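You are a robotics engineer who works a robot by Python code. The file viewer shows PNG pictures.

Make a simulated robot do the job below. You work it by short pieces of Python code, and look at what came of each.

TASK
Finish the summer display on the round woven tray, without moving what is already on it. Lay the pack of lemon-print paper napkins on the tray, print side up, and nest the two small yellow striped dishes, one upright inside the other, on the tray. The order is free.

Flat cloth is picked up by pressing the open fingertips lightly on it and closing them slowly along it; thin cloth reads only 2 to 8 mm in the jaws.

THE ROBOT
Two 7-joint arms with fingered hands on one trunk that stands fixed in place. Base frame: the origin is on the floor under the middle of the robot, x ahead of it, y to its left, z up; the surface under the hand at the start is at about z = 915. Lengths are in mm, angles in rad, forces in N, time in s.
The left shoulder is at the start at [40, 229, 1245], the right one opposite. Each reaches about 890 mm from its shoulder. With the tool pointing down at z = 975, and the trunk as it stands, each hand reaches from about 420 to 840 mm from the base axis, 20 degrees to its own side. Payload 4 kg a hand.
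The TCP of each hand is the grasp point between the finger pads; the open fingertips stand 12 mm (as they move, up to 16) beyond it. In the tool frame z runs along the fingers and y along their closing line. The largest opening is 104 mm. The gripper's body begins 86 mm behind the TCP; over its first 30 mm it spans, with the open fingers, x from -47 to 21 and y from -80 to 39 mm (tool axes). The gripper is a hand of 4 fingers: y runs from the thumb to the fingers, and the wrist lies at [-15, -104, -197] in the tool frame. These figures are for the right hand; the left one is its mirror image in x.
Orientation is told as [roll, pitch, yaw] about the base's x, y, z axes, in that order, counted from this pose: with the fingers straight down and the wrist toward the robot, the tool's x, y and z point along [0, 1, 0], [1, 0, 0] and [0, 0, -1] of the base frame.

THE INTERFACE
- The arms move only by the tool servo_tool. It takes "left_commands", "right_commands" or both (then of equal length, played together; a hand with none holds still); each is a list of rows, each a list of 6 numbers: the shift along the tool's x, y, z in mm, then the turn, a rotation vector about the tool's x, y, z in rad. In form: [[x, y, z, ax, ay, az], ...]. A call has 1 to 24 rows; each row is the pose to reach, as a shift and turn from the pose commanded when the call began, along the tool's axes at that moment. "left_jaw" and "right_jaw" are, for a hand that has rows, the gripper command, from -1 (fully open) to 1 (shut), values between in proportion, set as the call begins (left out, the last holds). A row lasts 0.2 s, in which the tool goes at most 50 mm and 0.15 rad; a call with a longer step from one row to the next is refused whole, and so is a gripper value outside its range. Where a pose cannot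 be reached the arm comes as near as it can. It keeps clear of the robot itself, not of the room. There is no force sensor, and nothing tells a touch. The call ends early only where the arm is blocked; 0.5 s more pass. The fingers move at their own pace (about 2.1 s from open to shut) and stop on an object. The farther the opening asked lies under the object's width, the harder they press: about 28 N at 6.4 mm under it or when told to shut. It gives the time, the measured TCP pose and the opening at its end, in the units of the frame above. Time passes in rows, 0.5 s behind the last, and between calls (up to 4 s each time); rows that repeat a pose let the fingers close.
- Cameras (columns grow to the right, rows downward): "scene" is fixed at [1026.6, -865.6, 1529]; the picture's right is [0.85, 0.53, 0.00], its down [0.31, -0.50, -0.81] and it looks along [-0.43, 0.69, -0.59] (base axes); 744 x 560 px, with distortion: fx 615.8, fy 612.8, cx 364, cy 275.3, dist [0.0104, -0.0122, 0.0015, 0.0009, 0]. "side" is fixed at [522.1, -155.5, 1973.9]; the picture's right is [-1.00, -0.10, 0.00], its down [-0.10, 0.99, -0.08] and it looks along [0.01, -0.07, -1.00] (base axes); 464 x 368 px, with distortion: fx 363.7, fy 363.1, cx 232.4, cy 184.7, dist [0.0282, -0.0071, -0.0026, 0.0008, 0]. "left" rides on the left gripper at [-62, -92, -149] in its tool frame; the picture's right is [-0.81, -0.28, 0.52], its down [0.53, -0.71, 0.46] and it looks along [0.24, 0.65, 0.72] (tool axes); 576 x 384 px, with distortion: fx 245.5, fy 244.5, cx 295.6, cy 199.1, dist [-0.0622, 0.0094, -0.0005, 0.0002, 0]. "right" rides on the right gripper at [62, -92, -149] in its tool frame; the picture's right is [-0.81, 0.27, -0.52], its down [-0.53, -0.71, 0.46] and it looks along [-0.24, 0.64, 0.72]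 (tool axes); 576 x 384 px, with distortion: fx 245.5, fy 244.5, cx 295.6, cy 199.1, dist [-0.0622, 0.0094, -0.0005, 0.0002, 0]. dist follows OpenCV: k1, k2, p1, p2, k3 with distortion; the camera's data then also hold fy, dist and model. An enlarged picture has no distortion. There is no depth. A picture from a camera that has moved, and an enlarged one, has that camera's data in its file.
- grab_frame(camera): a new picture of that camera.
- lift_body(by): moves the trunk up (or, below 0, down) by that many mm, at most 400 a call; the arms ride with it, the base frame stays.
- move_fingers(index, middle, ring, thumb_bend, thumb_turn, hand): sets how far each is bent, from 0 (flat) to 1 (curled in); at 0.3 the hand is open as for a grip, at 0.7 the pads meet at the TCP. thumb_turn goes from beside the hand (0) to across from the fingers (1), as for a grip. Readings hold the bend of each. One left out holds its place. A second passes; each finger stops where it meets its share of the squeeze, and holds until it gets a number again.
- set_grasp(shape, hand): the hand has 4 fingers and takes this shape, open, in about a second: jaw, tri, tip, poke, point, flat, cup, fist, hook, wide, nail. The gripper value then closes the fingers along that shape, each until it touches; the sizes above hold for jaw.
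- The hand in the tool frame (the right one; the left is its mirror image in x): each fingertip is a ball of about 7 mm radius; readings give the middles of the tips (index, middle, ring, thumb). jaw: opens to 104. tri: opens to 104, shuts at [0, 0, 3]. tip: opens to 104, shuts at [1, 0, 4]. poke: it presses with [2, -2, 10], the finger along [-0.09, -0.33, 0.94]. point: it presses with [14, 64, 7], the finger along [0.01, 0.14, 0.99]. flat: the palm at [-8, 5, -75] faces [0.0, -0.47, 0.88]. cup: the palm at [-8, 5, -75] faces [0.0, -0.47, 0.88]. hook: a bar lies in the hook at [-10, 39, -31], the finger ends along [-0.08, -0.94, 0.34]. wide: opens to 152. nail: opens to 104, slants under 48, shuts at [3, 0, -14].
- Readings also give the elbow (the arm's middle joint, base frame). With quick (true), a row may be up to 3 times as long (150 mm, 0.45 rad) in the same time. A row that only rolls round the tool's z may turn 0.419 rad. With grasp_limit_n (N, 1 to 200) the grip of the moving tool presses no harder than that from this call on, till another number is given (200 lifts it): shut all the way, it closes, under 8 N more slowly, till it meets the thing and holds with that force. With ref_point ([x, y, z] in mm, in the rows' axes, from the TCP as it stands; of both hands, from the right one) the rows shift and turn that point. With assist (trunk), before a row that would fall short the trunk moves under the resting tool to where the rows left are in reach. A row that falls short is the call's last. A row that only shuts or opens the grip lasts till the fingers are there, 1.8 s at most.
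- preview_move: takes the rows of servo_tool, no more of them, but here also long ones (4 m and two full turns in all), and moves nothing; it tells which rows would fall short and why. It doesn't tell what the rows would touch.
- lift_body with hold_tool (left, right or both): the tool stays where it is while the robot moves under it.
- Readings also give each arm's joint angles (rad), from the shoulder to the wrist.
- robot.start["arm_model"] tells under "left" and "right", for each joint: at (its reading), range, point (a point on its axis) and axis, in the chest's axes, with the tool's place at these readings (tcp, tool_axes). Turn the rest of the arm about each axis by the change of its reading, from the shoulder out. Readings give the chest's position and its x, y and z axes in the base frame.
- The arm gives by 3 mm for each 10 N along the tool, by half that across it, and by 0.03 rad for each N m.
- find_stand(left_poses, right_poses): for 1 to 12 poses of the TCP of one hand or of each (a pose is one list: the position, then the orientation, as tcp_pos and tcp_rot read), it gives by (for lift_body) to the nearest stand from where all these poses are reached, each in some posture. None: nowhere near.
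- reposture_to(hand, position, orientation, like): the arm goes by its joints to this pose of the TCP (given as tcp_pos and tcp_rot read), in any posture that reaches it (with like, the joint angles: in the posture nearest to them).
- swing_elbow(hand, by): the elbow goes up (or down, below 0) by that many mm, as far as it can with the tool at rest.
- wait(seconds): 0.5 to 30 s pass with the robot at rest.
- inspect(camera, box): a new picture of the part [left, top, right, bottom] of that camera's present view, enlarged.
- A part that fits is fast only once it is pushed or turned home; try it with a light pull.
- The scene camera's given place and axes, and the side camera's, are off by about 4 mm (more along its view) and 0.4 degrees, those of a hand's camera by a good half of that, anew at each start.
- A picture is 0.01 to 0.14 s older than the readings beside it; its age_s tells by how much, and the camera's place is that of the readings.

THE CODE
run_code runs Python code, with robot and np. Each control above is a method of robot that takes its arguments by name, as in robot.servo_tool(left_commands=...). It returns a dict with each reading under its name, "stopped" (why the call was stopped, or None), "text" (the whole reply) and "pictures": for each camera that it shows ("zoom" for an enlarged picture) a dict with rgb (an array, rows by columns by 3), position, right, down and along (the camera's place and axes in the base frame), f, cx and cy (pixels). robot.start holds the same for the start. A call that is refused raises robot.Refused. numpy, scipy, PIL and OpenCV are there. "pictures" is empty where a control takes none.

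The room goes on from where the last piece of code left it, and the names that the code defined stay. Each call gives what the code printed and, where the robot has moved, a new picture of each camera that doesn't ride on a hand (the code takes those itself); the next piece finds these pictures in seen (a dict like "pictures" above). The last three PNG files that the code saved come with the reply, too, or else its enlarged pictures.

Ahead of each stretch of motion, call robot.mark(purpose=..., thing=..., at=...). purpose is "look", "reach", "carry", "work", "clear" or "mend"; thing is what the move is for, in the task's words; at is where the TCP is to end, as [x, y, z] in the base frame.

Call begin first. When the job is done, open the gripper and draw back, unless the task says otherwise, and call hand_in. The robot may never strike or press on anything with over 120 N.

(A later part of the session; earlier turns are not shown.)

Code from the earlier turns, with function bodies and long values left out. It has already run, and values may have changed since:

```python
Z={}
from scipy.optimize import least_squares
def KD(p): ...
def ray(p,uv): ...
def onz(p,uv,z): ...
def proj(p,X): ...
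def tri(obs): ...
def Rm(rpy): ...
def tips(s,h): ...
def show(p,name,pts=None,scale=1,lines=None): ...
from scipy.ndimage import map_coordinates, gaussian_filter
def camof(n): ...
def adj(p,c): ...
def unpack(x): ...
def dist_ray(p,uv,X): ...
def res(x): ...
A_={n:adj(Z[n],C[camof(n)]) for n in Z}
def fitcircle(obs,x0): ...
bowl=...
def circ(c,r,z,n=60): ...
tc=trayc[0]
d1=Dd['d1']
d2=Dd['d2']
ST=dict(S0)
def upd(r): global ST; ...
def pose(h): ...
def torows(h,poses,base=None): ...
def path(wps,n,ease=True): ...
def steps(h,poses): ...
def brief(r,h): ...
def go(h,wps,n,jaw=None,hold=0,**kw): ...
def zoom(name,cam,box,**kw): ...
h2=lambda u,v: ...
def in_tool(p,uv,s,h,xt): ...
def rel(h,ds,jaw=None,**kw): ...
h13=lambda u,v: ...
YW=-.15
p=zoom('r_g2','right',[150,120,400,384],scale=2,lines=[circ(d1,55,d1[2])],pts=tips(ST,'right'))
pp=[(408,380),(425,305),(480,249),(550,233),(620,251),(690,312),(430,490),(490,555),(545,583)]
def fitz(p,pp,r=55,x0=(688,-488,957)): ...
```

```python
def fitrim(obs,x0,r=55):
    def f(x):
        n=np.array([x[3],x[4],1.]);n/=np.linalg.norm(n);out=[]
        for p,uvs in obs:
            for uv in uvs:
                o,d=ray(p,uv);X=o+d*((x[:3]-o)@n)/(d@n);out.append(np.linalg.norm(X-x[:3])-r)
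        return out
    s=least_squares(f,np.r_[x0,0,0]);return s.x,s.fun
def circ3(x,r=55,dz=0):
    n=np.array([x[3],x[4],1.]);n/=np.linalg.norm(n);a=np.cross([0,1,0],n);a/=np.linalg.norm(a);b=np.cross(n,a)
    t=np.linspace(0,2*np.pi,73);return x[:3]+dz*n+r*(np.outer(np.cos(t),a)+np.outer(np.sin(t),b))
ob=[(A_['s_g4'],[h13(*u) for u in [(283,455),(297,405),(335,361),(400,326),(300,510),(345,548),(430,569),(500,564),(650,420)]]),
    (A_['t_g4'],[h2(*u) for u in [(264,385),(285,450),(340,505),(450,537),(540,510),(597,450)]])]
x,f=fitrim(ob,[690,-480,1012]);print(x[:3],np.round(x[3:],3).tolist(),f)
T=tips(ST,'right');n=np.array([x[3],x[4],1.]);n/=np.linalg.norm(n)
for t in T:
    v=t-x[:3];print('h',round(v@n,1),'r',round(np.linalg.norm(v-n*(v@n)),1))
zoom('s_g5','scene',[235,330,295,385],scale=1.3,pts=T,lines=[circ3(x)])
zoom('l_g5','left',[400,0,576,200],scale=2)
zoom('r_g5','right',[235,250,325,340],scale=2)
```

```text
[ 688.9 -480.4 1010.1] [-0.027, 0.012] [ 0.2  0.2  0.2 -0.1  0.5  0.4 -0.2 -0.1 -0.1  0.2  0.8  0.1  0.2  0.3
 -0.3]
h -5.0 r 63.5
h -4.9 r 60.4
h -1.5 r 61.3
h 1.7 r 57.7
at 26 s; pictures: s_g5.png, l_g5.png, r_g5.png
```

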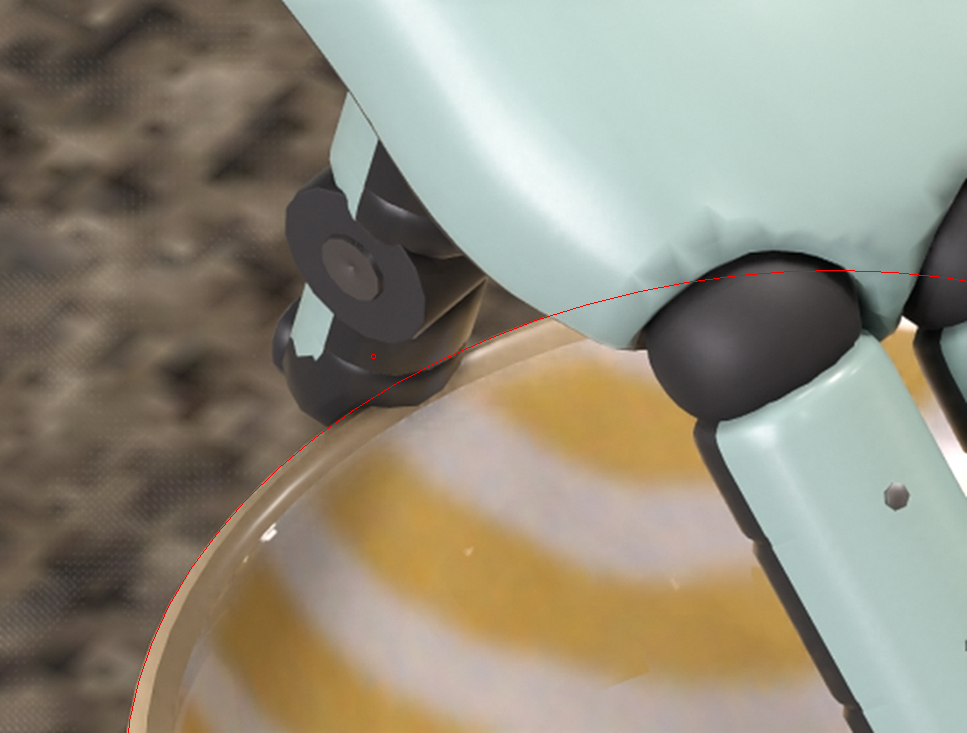

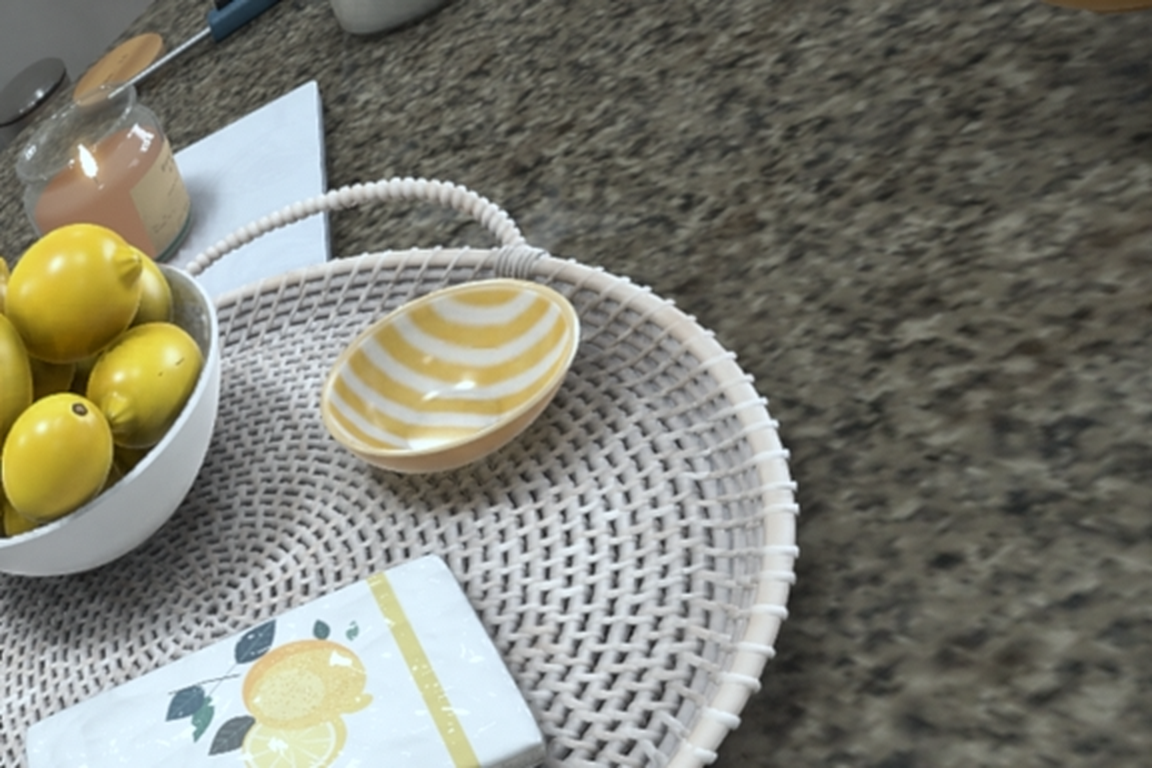

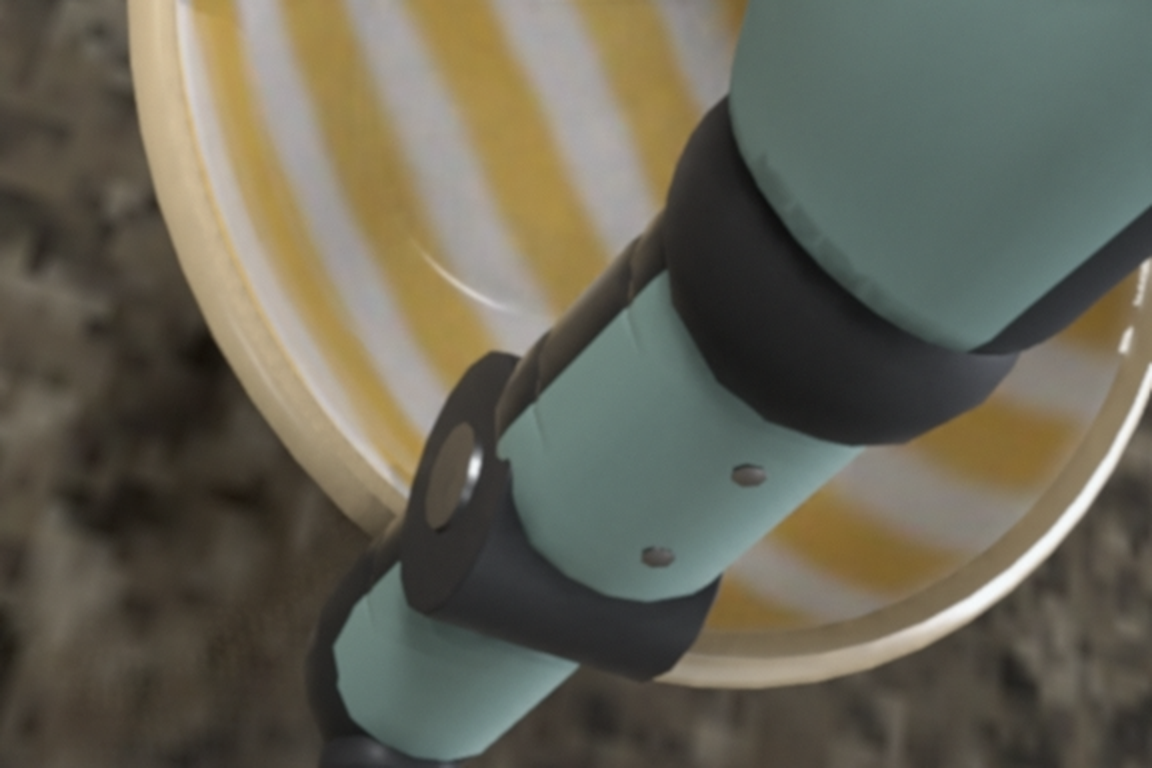

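```python
def edgepts(p,x,angs,r=55,w=7):
    im=gaussian_filter(p['rgb'].astype(float),(0.8,0.8,0)); g=im[...,0]*.6+im[...,1]*.4
    c=circ3(x,r); c2=circ3(x,r+1); out=[]
    for i in angs:
        u=proj(p,c[i])[0]; n=proj(p,c2[i])[0]-u; n/=np.linalg.norm(n)
        s=np.arange(-w,w+.01,.25); v=map_coordinates(g,[u[1]+s*n[1],u[0]+s*n[0]],order=1)
        k=np.argmin(np.gradient(v)); out.append(u+s[k]*n)
    return out
def toolcam(p):
    q=dict(p); q['position']=np.array([62,-92,-149.]); 
    for k,v in dict(right=[-.81,.27,-.52],down=[-.53,-.71,.46],along=[-.24,.64,.72]).items(): q[k]=np.array(v)
    U,_,V=np.linalg.svd(np.array([q['right'],q['down'],q['along']])); M=U@V
    F=np.diag([1,-1,-1.]) # z up
    q['position']=F@q['position']; q['right'],q['down'],q['along']=F@M[0],F@M[1],F@M[2]
    return q
zoom('r_g6','right',[150,120,400,384],scale=2)
for n,pp in [('r_g3',[(442,365),(460,283),(520,211),(590,191),(640,198),(700,230),(465,470),(520,547),(660,604),(740,574),(785,510),(801,462)]),
             ('r_g4',[(443,365),(460,283),(520,211),(590,191),(640,198),(700,230),(466,470),(520,543),(655,599),(740,566),(785,502),(800,455)]),
             ('r_g6',[(443,365),(460,283),(520,211),(590,191),(640,198),(700,230),(466,470),(520,543),(655,599),(740,566),(785,502),(800,455)])]:
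    q=toolcam(Z[n]); x,f=fitrim([(q,[h2(*u) for u in pp])],[-5,3,3])
    c=circ3(x); uv=proj(q,c)*2
    good=[i for i,(u,v) in enumerate(uv[:-1]) if (u<630 and v<530) or (u>655 and v>465)]
    e=edgepts(q,x,good,w=3); x,f=fitrim([(q,e)],x[:3])
    c=circ3(x); print(n,x[:3],np.round(x[3:],3).tolist(),np.std(f).round(2),'rim at thumb',c[np.argmax(c[:,1])],'at fingers',c[np.argmin(c[:,1])])
print(np.abs(Z['r_g6']['rgb'].astype(int)-Z['r_g4']['rgb']).mean())
```

```text
r_g3 [-4.4  1.5  0.7] [0.001, 0.014] 0.13 rim at thumb [-4.4 56.5 -0.1] at fingers [ -4.4 -53.5   1.5]
r_g4 [-4.9 -0.3 -1.3] [0.02, 0.042] 0.11 rim at thumb [-4.9 54.7 -3.6] at fingers [ -4.9 -55.2   1. ]
r_g6 [-4.9 -0.2 -1.3] [0.018, 0.041] 0.12 rim at thumb [-4.9 54.7 -3.6] at fingers [ -4.9 -55.2   0.9]
4.783677842881945
at 26 s; pictures: r_g6.png
```

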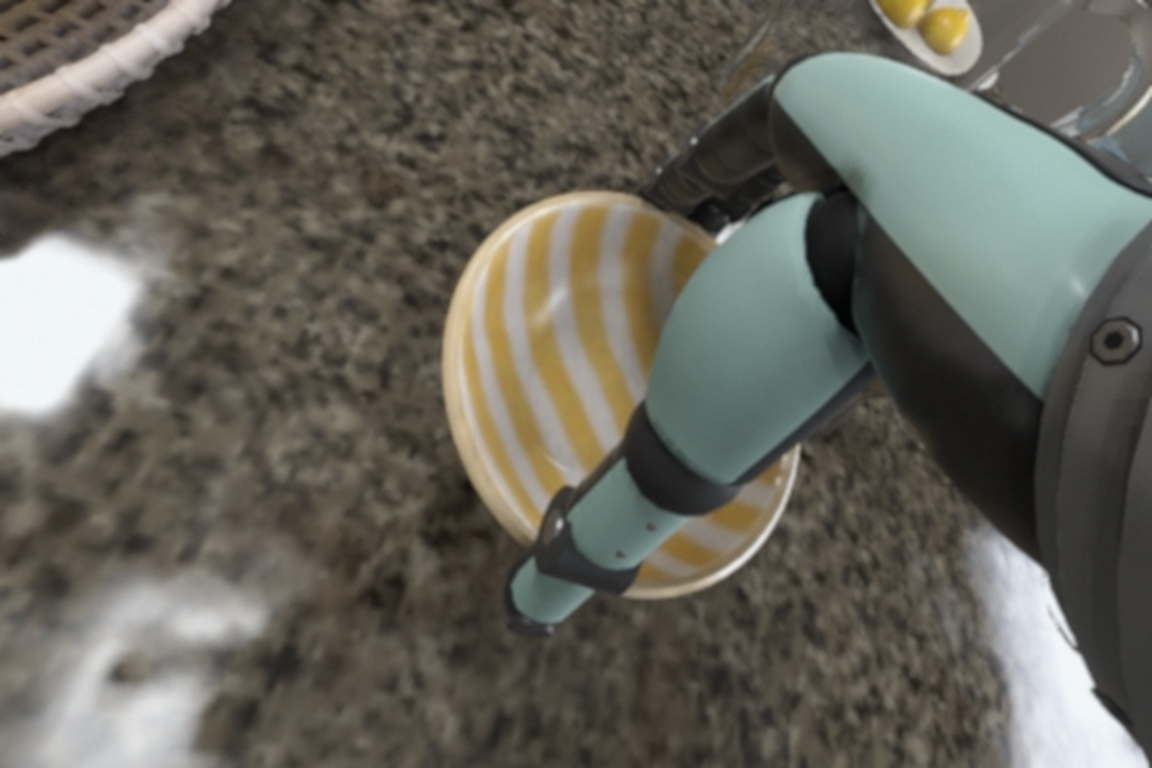

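```python
def handfit(n,x0=(-4.9,-.3,-1.3,.02,.04)):
    q=toolcam(Z[n]); x=np.array(x0)
    for it in range(2):
        uv=proj(q,circ3(x))*2
        good=[i for i,(u,v) in enumerate(uv[:-1]) if (u<630 and v<525) or (u>660 and v>465)]
        e=edgepts(q,x,good,w=4); x,f=fitrim([(q,e)],x[:3])
    c=circ3(x); print(n,x[:3],np.round(x[3:],3).tolist(),np.std(f).round(2),'rim at thumb',c[np.argmax(c[:,1])],'at fingers',c[np.argmin(c[:,1])]); return x
r=robot.wait(seconds=1); brief(r,'right')
zoom('r_g7','right',[150,120,400,384],scale=2)
handfit('r_g6');handfit('r_g7')
zoom('s_g7','scene',[235,330,295,385],scale=1.3)
```

```text
stopped None t 27.2
  tcp_pos [695.0, -475.5, 1009.8]
  tcp_rot [0.002, -0.004, -0.154]
  width 100.7
  bend [0.32, 0.33, 0.36, 0.3, 0.97]
  fingertips [[6.1, 56.2, 3.7], [-10.4, 54.5, 3.8], [-27.8, 52.1, 0.0], [-0.8, -63.0, 0.2]]
  elbow [264.2, -470.2, 1140.8]
  joint angles [1.033, 0.829, -0.639, 1.15, 0.871, -1.211, 0.23]
r_g6 [-4.9 -0.3 -1.3] [0.018, 0.039] 0.11 rim at thumb [-4.9 54.7 -3.5] at fingers [ -4.8 -55.2   0.8]
r_g7 [-5.2 -0.1 -1.3] [0.02, 0.038] 0.14 rim at thumb [-5.2 54.8 -3.4] at fingers [ -5.1 -55.1   0.8]
at 27 s; pictures: scene, side, r_g7.png, s_g7.png
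```

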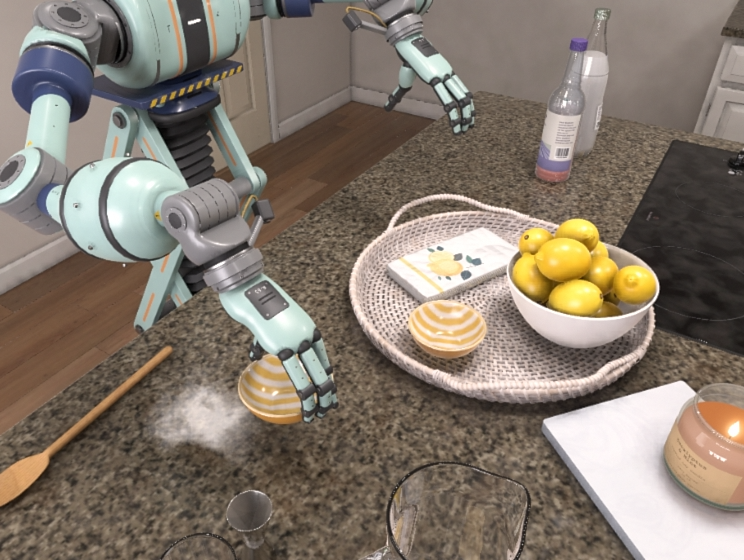

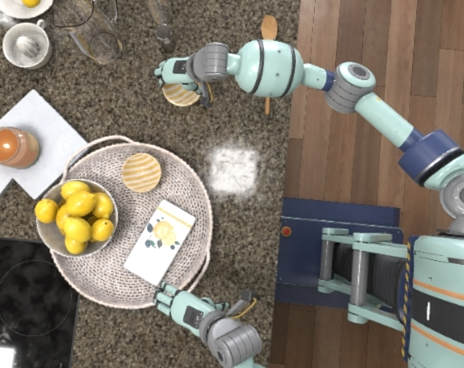

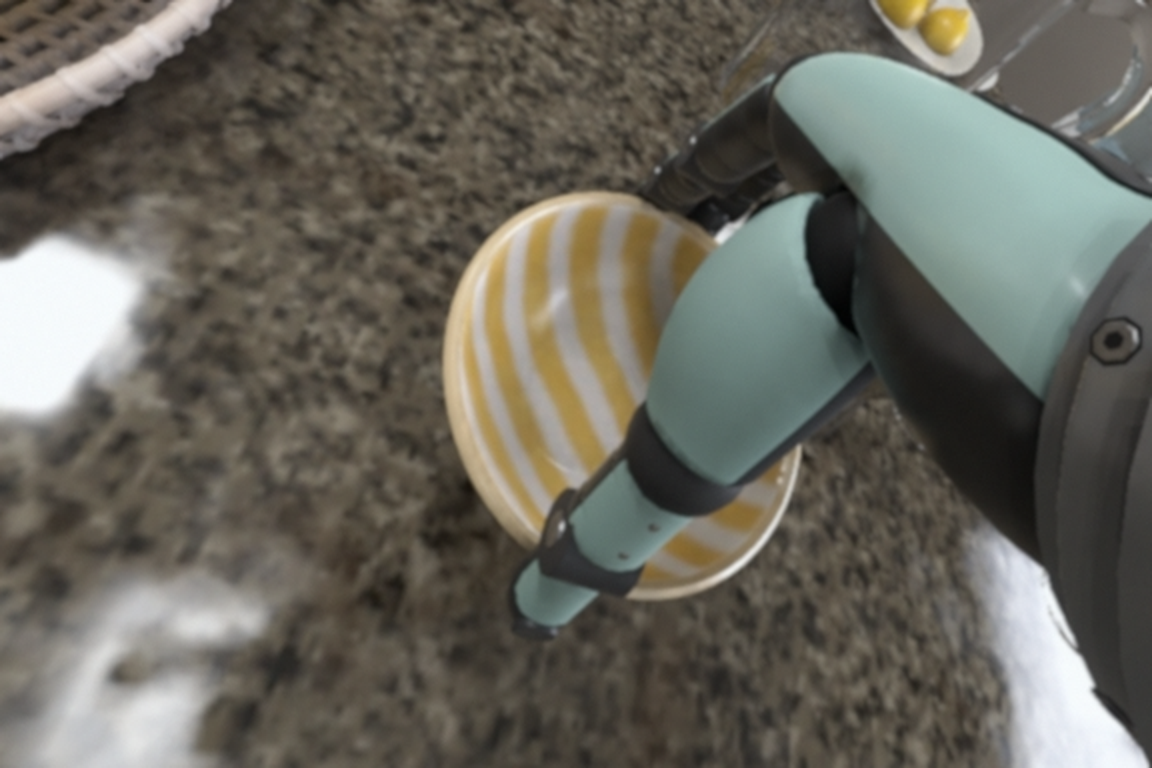

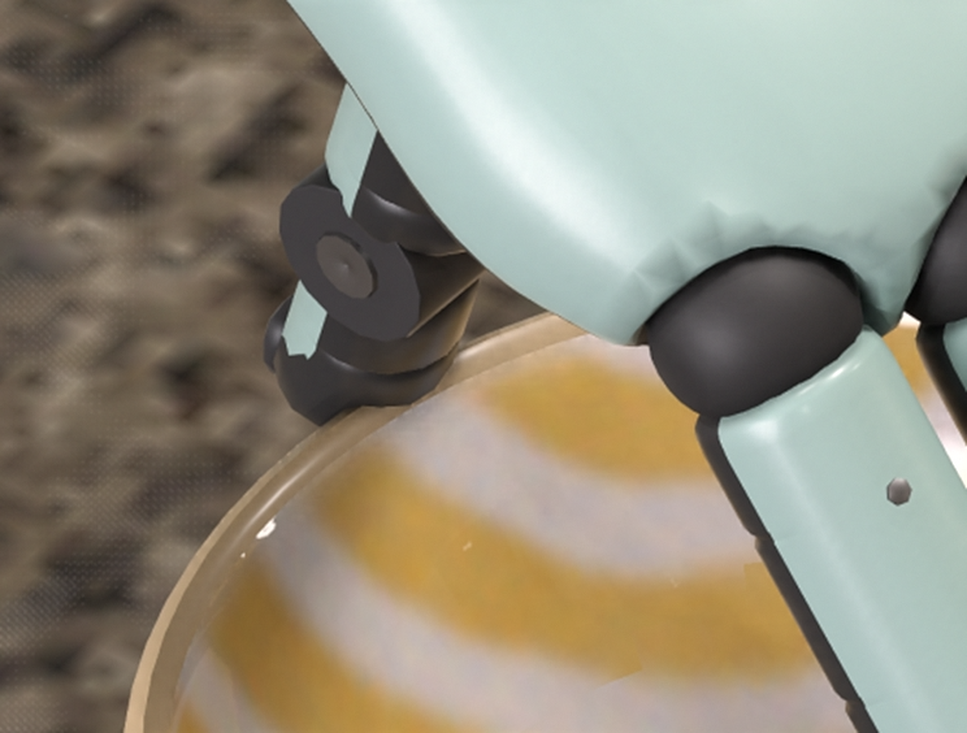

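```python
robot.mark(purpose='carry',thing='small yellow striped dish',at=[790,-235,980])
r=go('right',[([712,-435,1025],[0,.008,YW]),([770,-290,1030],[0,.022,YW]),([790,-237,1022],[0,.028,YW]),([790.5,-235,1008],[0,.028,YW])],13)
zoom('r_g8','right',[150,120,400,384],scale=2); handfit('r_g8')
zoom('s_g8','scene',[385,245,520,375],scale=1.3,lines=[circ(d2,55,d2[2])])
zoom('l_g8','left',[420,10,540,130],scale=2)
zoom('t_g8','side',[100,135,180,205],scale=2,lines=[circ(d2,55,d2[2])])
```

```text
stopped None t 30.1
  tcp_pos [789.8, -233.9, 1008.9]
  tcp_rot [0.001, 0.034, -0.153]
  width 101.6
  bend [0.31, 0.34, 0.36, 0.3, 0.97]
  fingertips [[6.1, 56.2, 3.7], [-10.5, 53.4, 4.8], [-28.7, 51.0, 0.8], [0.8, -63.2, -0.4]]
  elbow [368.8, -301.7, 1167.9]
  joint angles [1.272, 0.276, -0.785, 0.771, 0.585, -1.232, 0.459]
r_g8 [-4.7  0.7  0.3] [0.019, 0.077] 0.67 rim at thumb [-4.7 55.6 -3.9] at fingers [ -4.6 -54.1   4.5]
at 30 s; pictures: scene, side, s_g8.png, l_g8.png, t_g8.png
```

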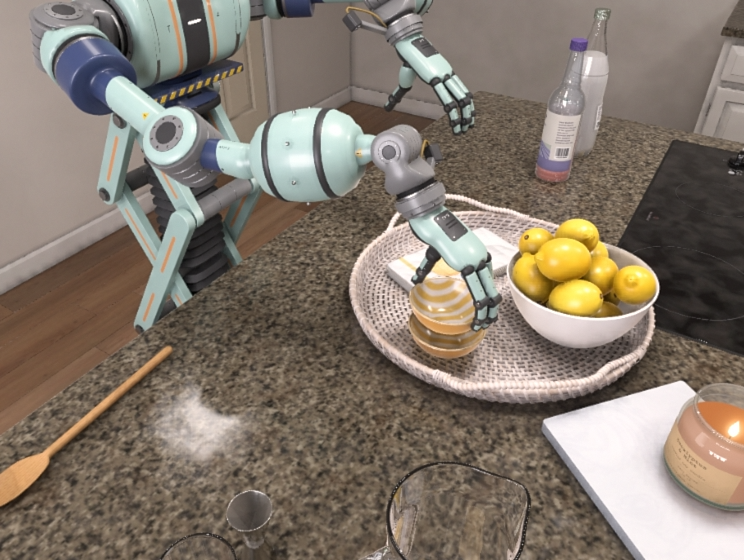

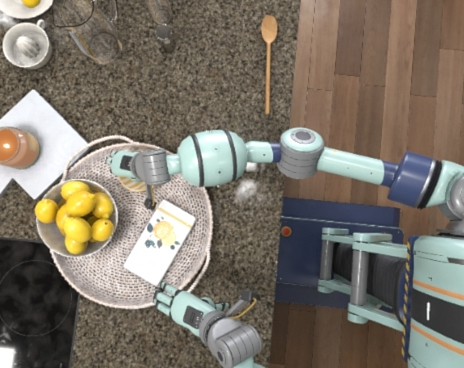

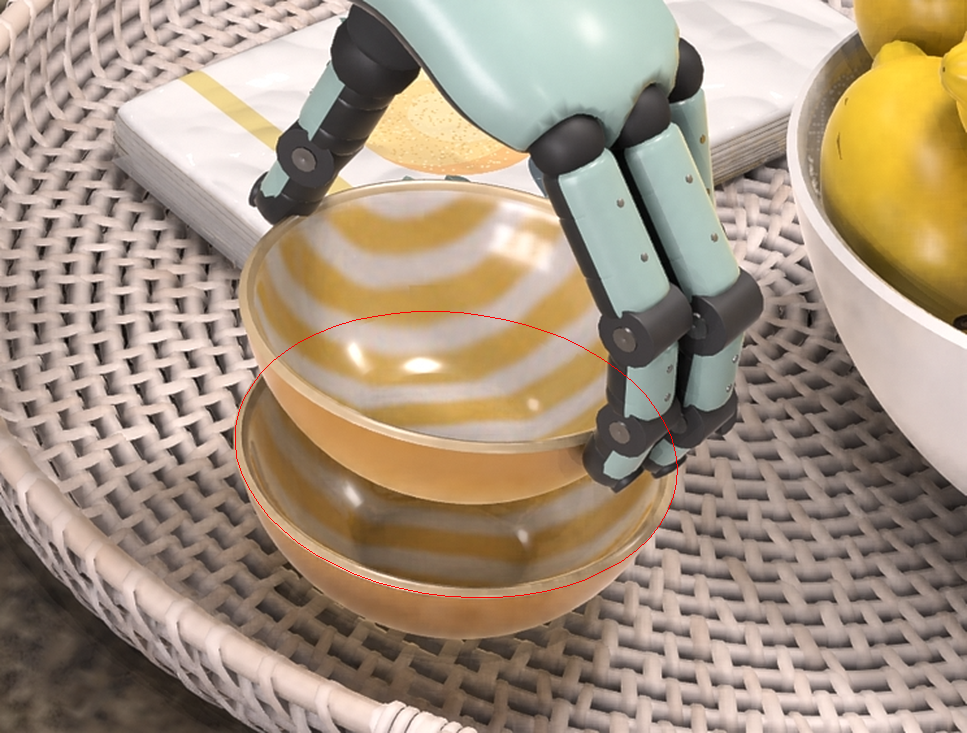

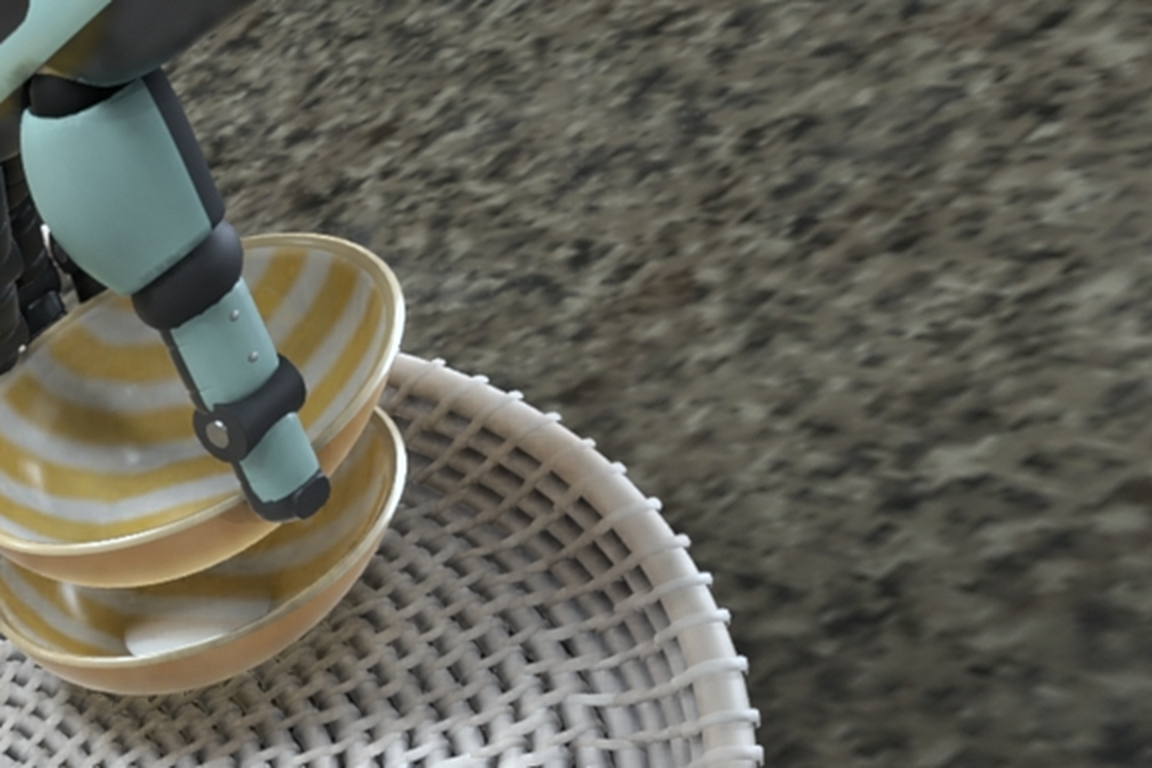

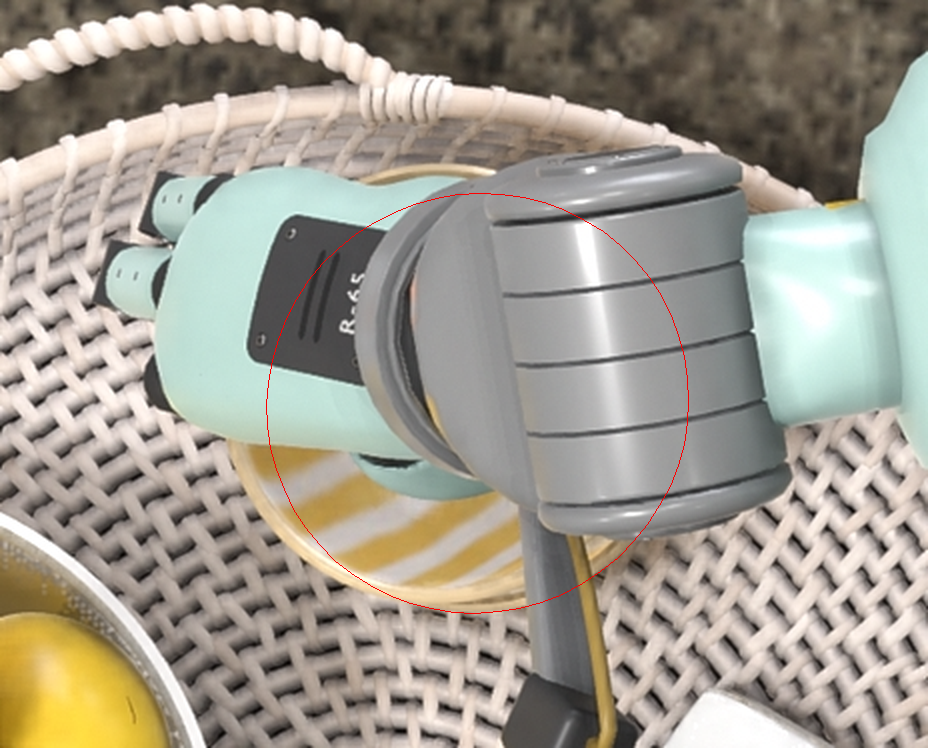

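```python
A_['l_g8']=Z['l_g8']
up=[(A_['s_g8'],[h13(*u) for u in [(239,291),(258,243),(340,190),(420,180),(520,191),(262,357),(340,418),(430,446),(520,453),(580,447)]]),
    (A_['t_g8'],[h2(*u) for u in [(228,450),(262,527),(340,588),(440,606),(520,592),(440,164),(380,172)]])]
xu,f=fitrim(up,[785,-240,1009]);print('upper',xu[:3],np.round(xu[3:],3).tolist(),f)
upl=[h2(*u) for u in [(300,233),(370,252),(405,315),(385,385),(200,526),(100,554),(20,552),(60,318)]]
lol=[h2(*u) for u in [(385,415),(407,470),(385,535),(300,610),(200,655),(100,668),(25,650)]]
print('left cam upper',fitz(A_['l_g8'],upl,x0=(785,-240,1009)));print('left cam lower',fitz(A_['l_g8'],lol,x0=(785,-240,967)))
print('scene lower',fitz(A_['s_g8'],[h13(*u) for u in [(233,440),(255,378),(255,505),(330,568),(420,593),(500,598),(600,578),(660,528),(675,485)]],x0=(785,-240,967)))
print('scene upper',fitz(A_['s_g8'],up[0][1],x0=(785,-240,1009)))
print(d2)
zoom('r_g9','right',[150,120,400,384],scale=2)
```

```text
upper [ 783.8 -239.2 1010.2] [0.019, 0.032] [ 0.4  0.2  0.8 -0.2 -0.4  0.5  0.5 -0.3 -0.3  0.5  0.   1.2  0.9 -0.
  0.7  0.6  0.8]
left cam upper (array([ 779.6, -229.6, 1014.6]), array([ 1.5,  0.3, -1.1, -0.5,  0.2,  0.5,  0. , -1. ]))
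left cam lower (array([ 790.6, -238.7,  960.3]), array([-0.2, -0.1,  0.6, -0.1, -0.1, -0.3,  0.3]))
scene lower (array([ 786.2, -243.8,  970.2]), array([-0.2,  0. ,  0.1,  0.7, -0.7, -0.6,  0.7,  0.2, -0.3]))
scene upper (array([ 778.5, -228.3, 1000.8]), array([ 0.4,  0.8,  1.2, -0.5, -1.4, -0.6, -1. , -1.1,  0.1,  1.8]))
[ 784.8 -239.6  967. ]
at 30 s; pictures: r_g9.png
```

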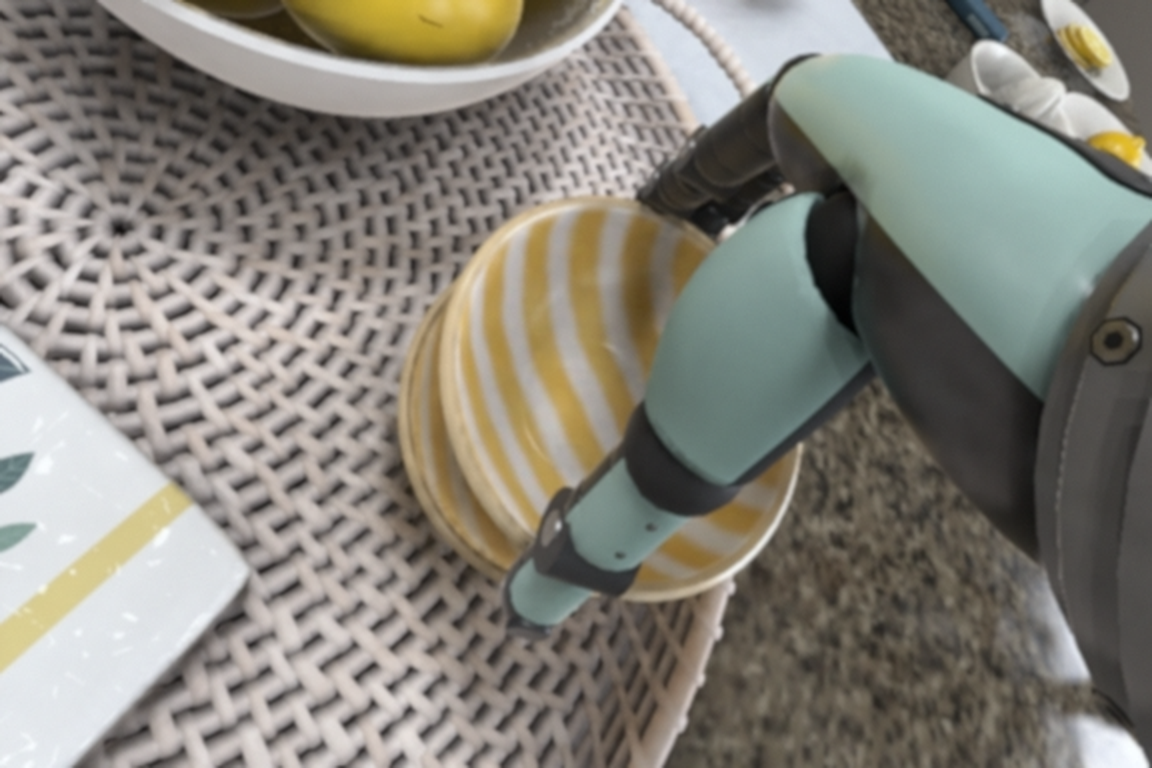

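```python
r=rel('right',[(.8,.3,-9),(1.2,.5,-17),(1.2,.5,-23),(1.2,.5,-27),(1.2,.5,-30)])
zoom('s_h1','scene',[385,255,520,375],scale=1.3,lines=[circ(d2,55,d2[2])])
zoom('l_h1','left',[380,30,500,140],scale=2)
zoom('r_h1','right',[150,120,400,384],scale=2)
```

```text
stopped None t 31.7
  tcp_pos [790.7, -234.4, 979.5]
  tcp_rot [0.003, 0.032, -0.153]
  width 101.5
  bend [0.32, 0.34, 0.36, 0.3, 0.97]
  fingertips [[6.1, 54.7, 3.9], [-10.5, 53.4, 4.8], [-27.1, 51.1, 2.1], [-1.5, -64.0, -0.2]]
  elbow [365.8, -298.6, 1157.6]
  joint angles [1.234, 0.265, -0.785, 0.745, 0.569, -1.176, 0.459]
at 32 s; pictures: scene, side, s_h1.png, l_h1.png, r_h1.png
```

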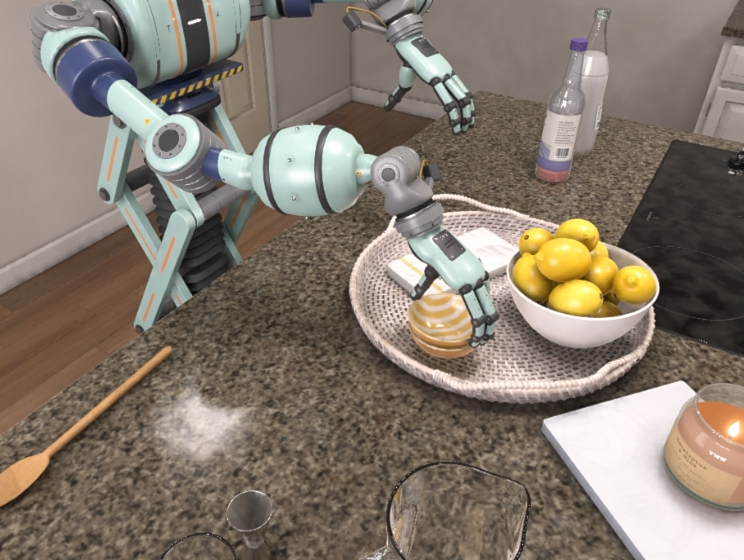

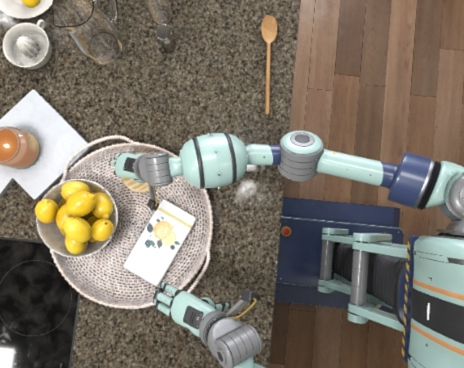

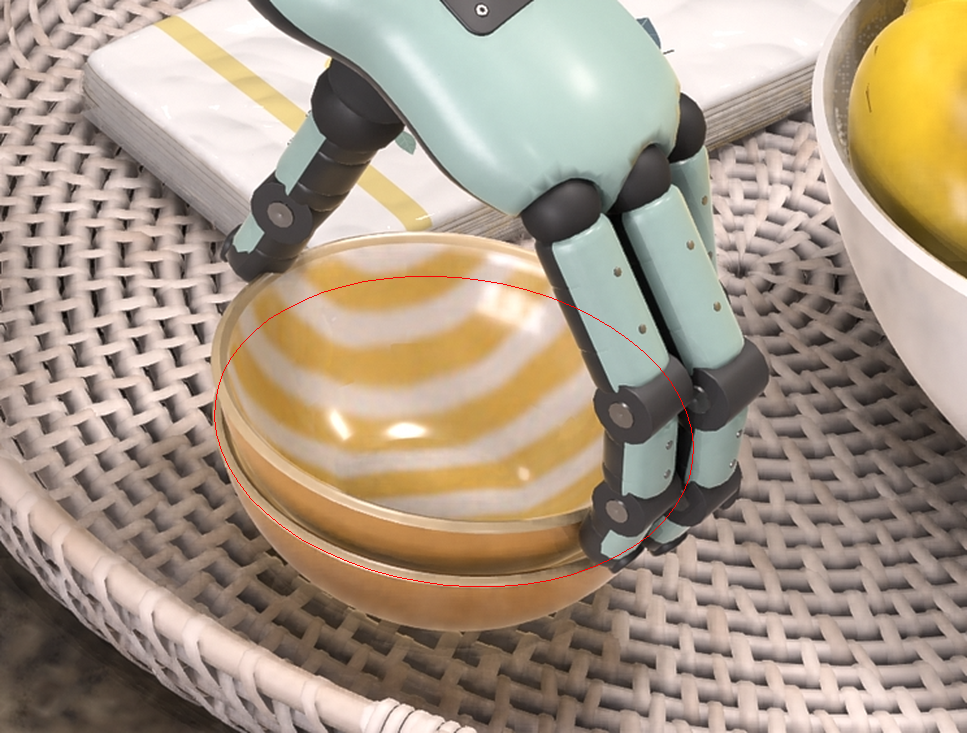

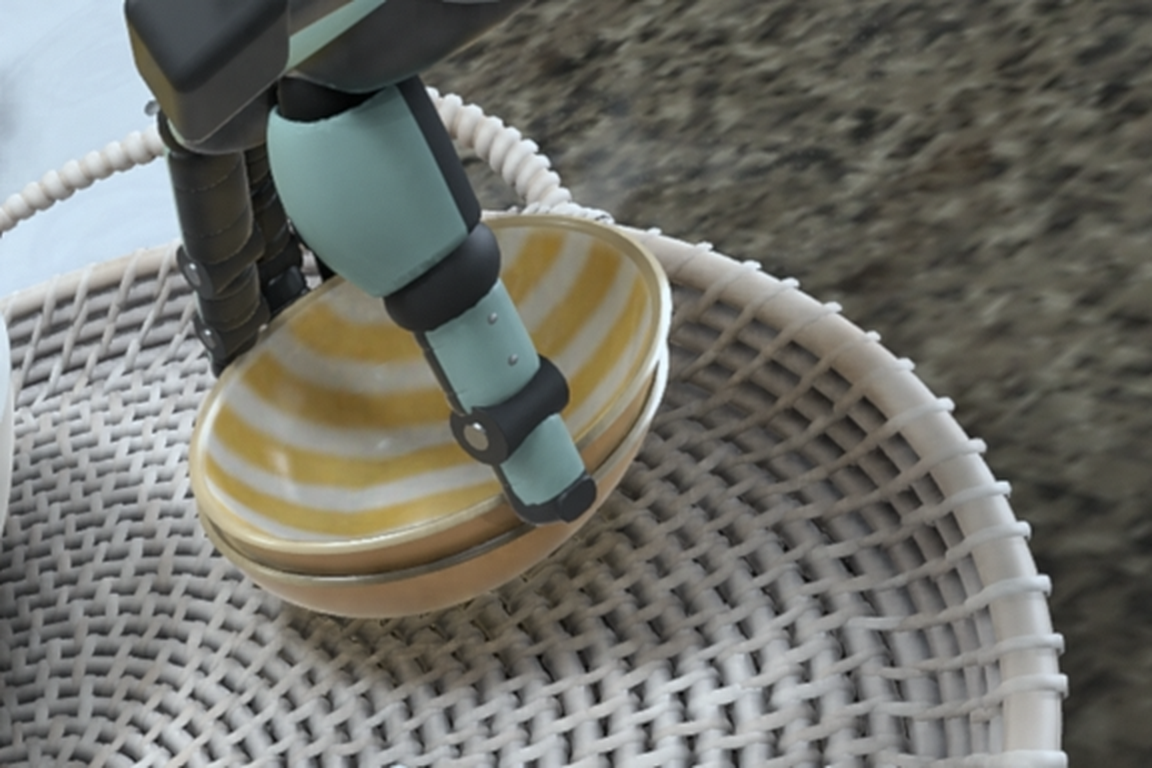

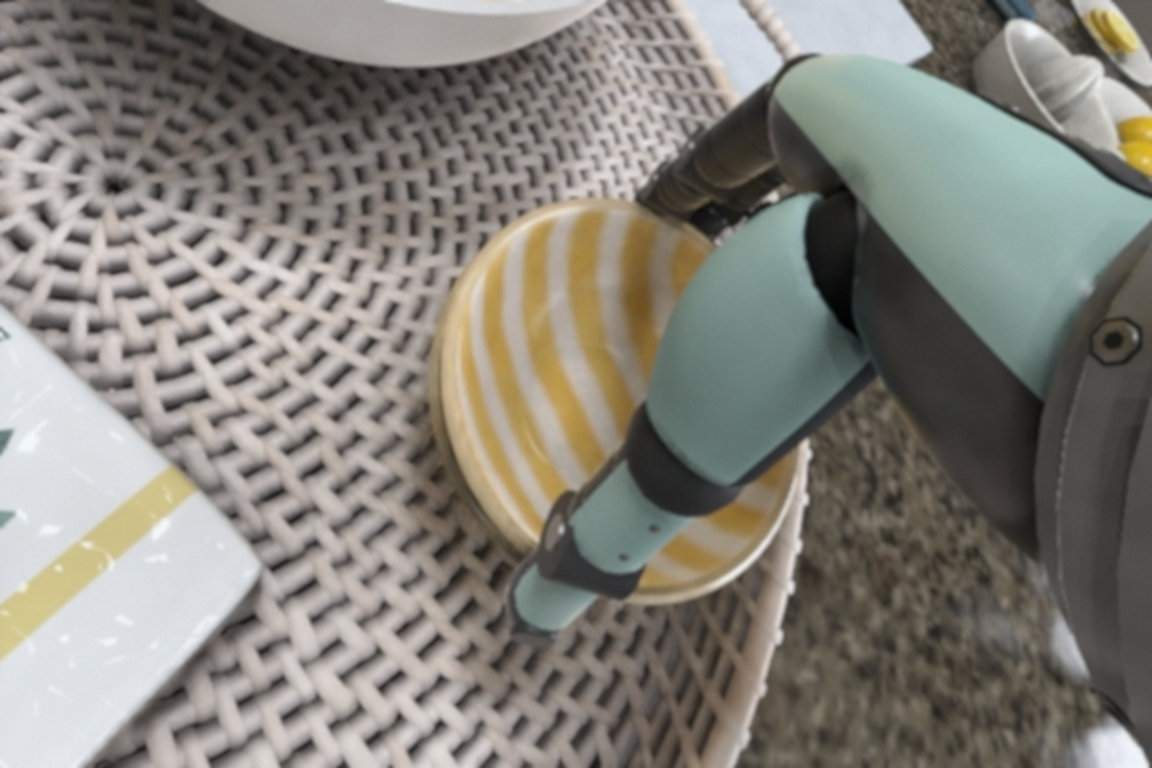

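```python
r=rel('right',[(0,0,-2.5)])
robot.mark(purpose='clear',thing='small yellow striped dish',at=[620,-340,1140])
r=rel('right',[(0,0,0)],jaw=-.78)
zoom('s_h2','scene',[385,255,520,375],scale=1.3,lines=[circ(d2,55,d2[2])])
zoom('l_h2','left',[380,30,500,140],scale=2)
```

```text
stopped None t 32.3
  tcp_pos [789.3, -233.4, 978.1]
  tcp_rot [0.003, 0.032, -0.153]
  width 101.9
  bend [0.32, 0.34, 0.36, 0.33, 0.97]
  fingertips [[5.7, 55.9, 4.0], [-10.5, 53.4, 4.8], [-27.0, 50.7, -0.3], [0.2, -65.0, 0.1]]
  elbow [366.4, -297.9, 1155.7]
  joint angles [1.236, 0.262, -0.785, 0.731, 0.569, -1.168, 0.457]
stopped None t 33.9
  tcp_pos [789.2, -233.1, 977.7]
  tcp_rot [0.003, 0.032, -0.153]
  width 136.2
  bend [0.21, 0.21, 0.2, 0.0, 1.0]
  fingertips [[6.0, 74.6, -8.4], [-10.4, 75.2, -6.2], [-27.3, 75.4, -10.4], [-0.3, -75.8, -8.5]]
  elbow [366.4, -297.9, 1155.7]
  joint angles [1.236, 0.262, -0.785, 0.731, 0.569, -1.168, 0.457]
at 34 s; pictures: scene, side, s_h2.png, l_h2.png
```

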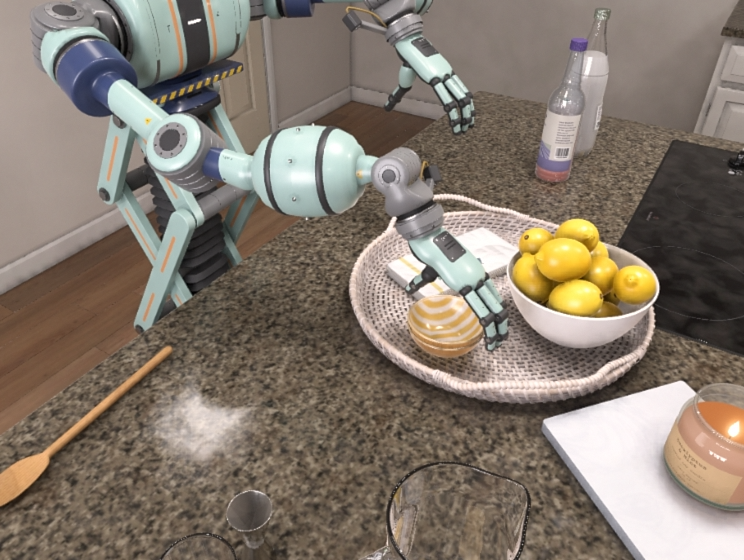

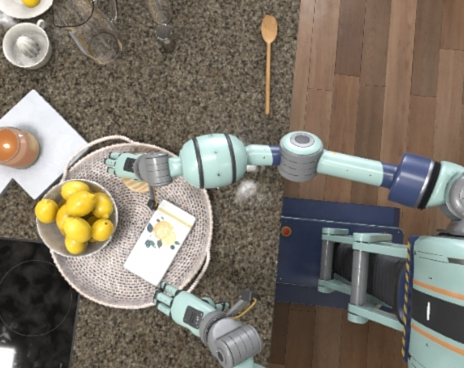

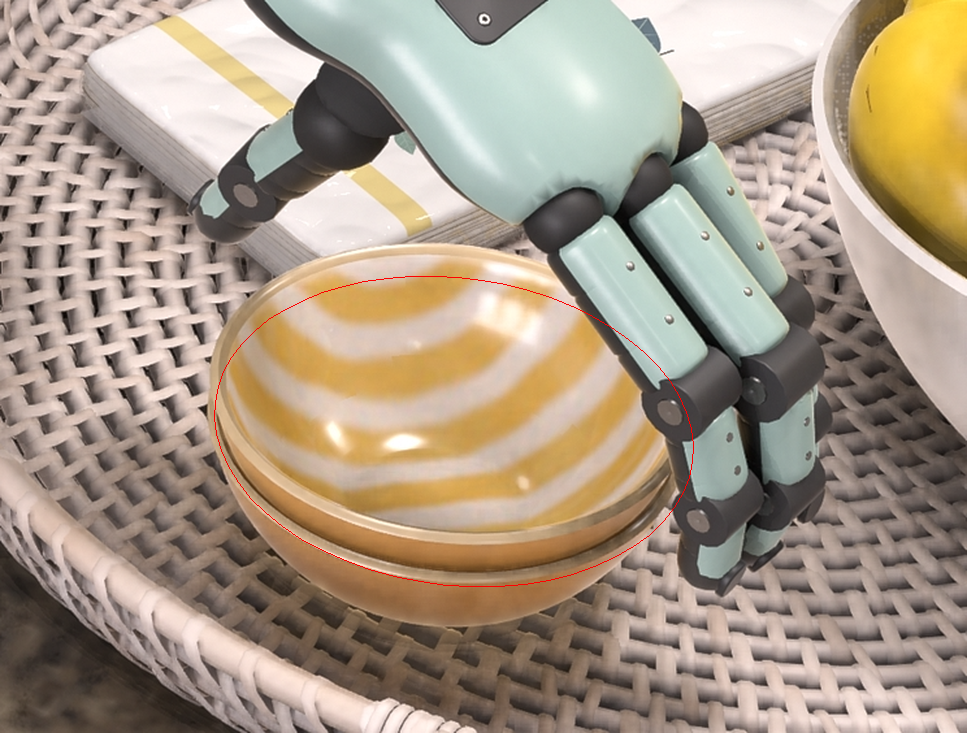

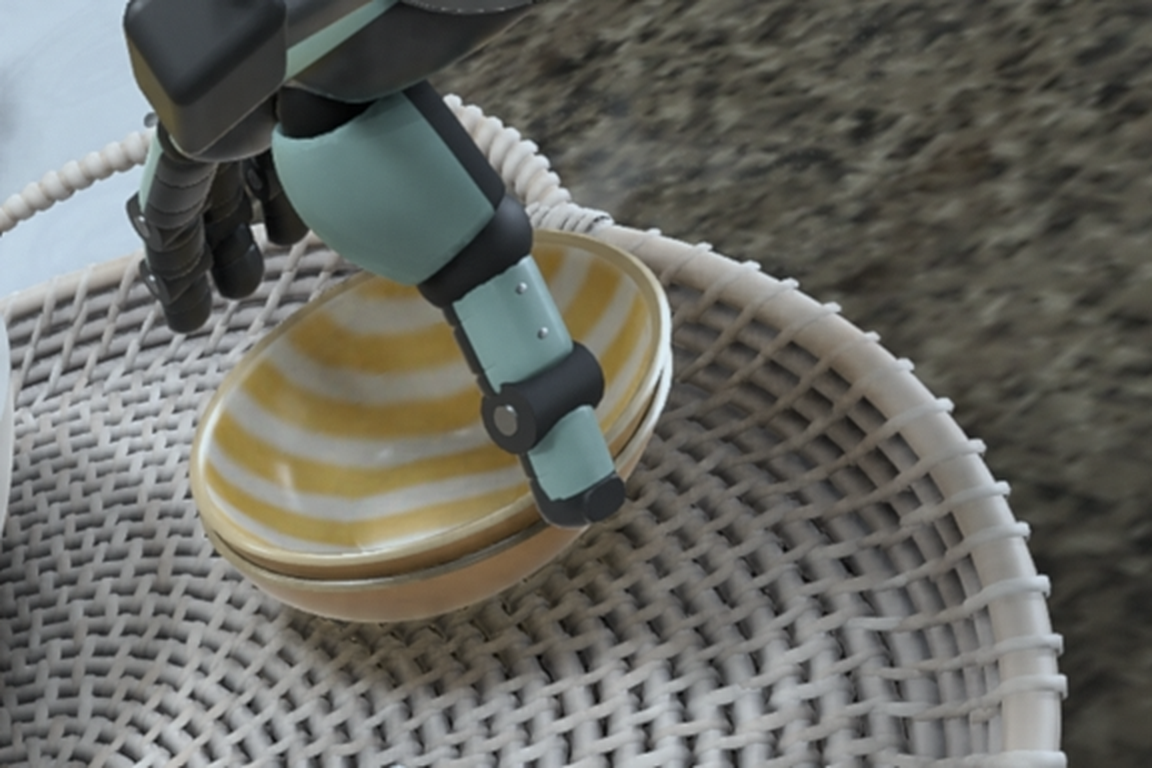

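```python
robot.mark(purpose='clear',thing='small yellow striped dish',at=[600,-370,1140])
r=go('right',[([786,-235,1025],[0,.03,YW]),([735,-275,1095],[0,.015,-.12]),([600,-370,1140],[0,0,-.05])],9)
zoom('s_end','scene',[335,180,675,420],scale=1.4,lines=[circ(d2,55,d2[2]),circ(bowl[0],bowl[0][3],bowl[0][2])])
zoom('t_end','side',[20,120,240,320],scale=2,lines=[circ(tc,tc[3],tc[2]),circ(bowl[0],bowl[0][3],bowl[0][2])])
zoom('s_end2','scene',[390,275,510,375],scale=1.3)
```

```text
stopped None t 36.3
  tcp_pos [602.3, -372.6, 1140.4]
  tcp_rot [0.002, -0.004, -0.044]
  width 136.0
  bend [0.21, 0.21, 0.2, 0.0, 1.0]
  fingertips [[6.0, 74.6, -8.4], [-10.4, 75.2, -6.2], [-27.3, 75.4, -10.4], [-0.4, -75.1, -7.8]]
  elbow [240.2, -496.1, 1163.8]
  joint angles [1.07, 0.935, -0.543, 1.73, 0.972, -1.625, 0.48]
at 36 s; pictures: scene, side, s_end.png, t_end.png, s_end2.png
```

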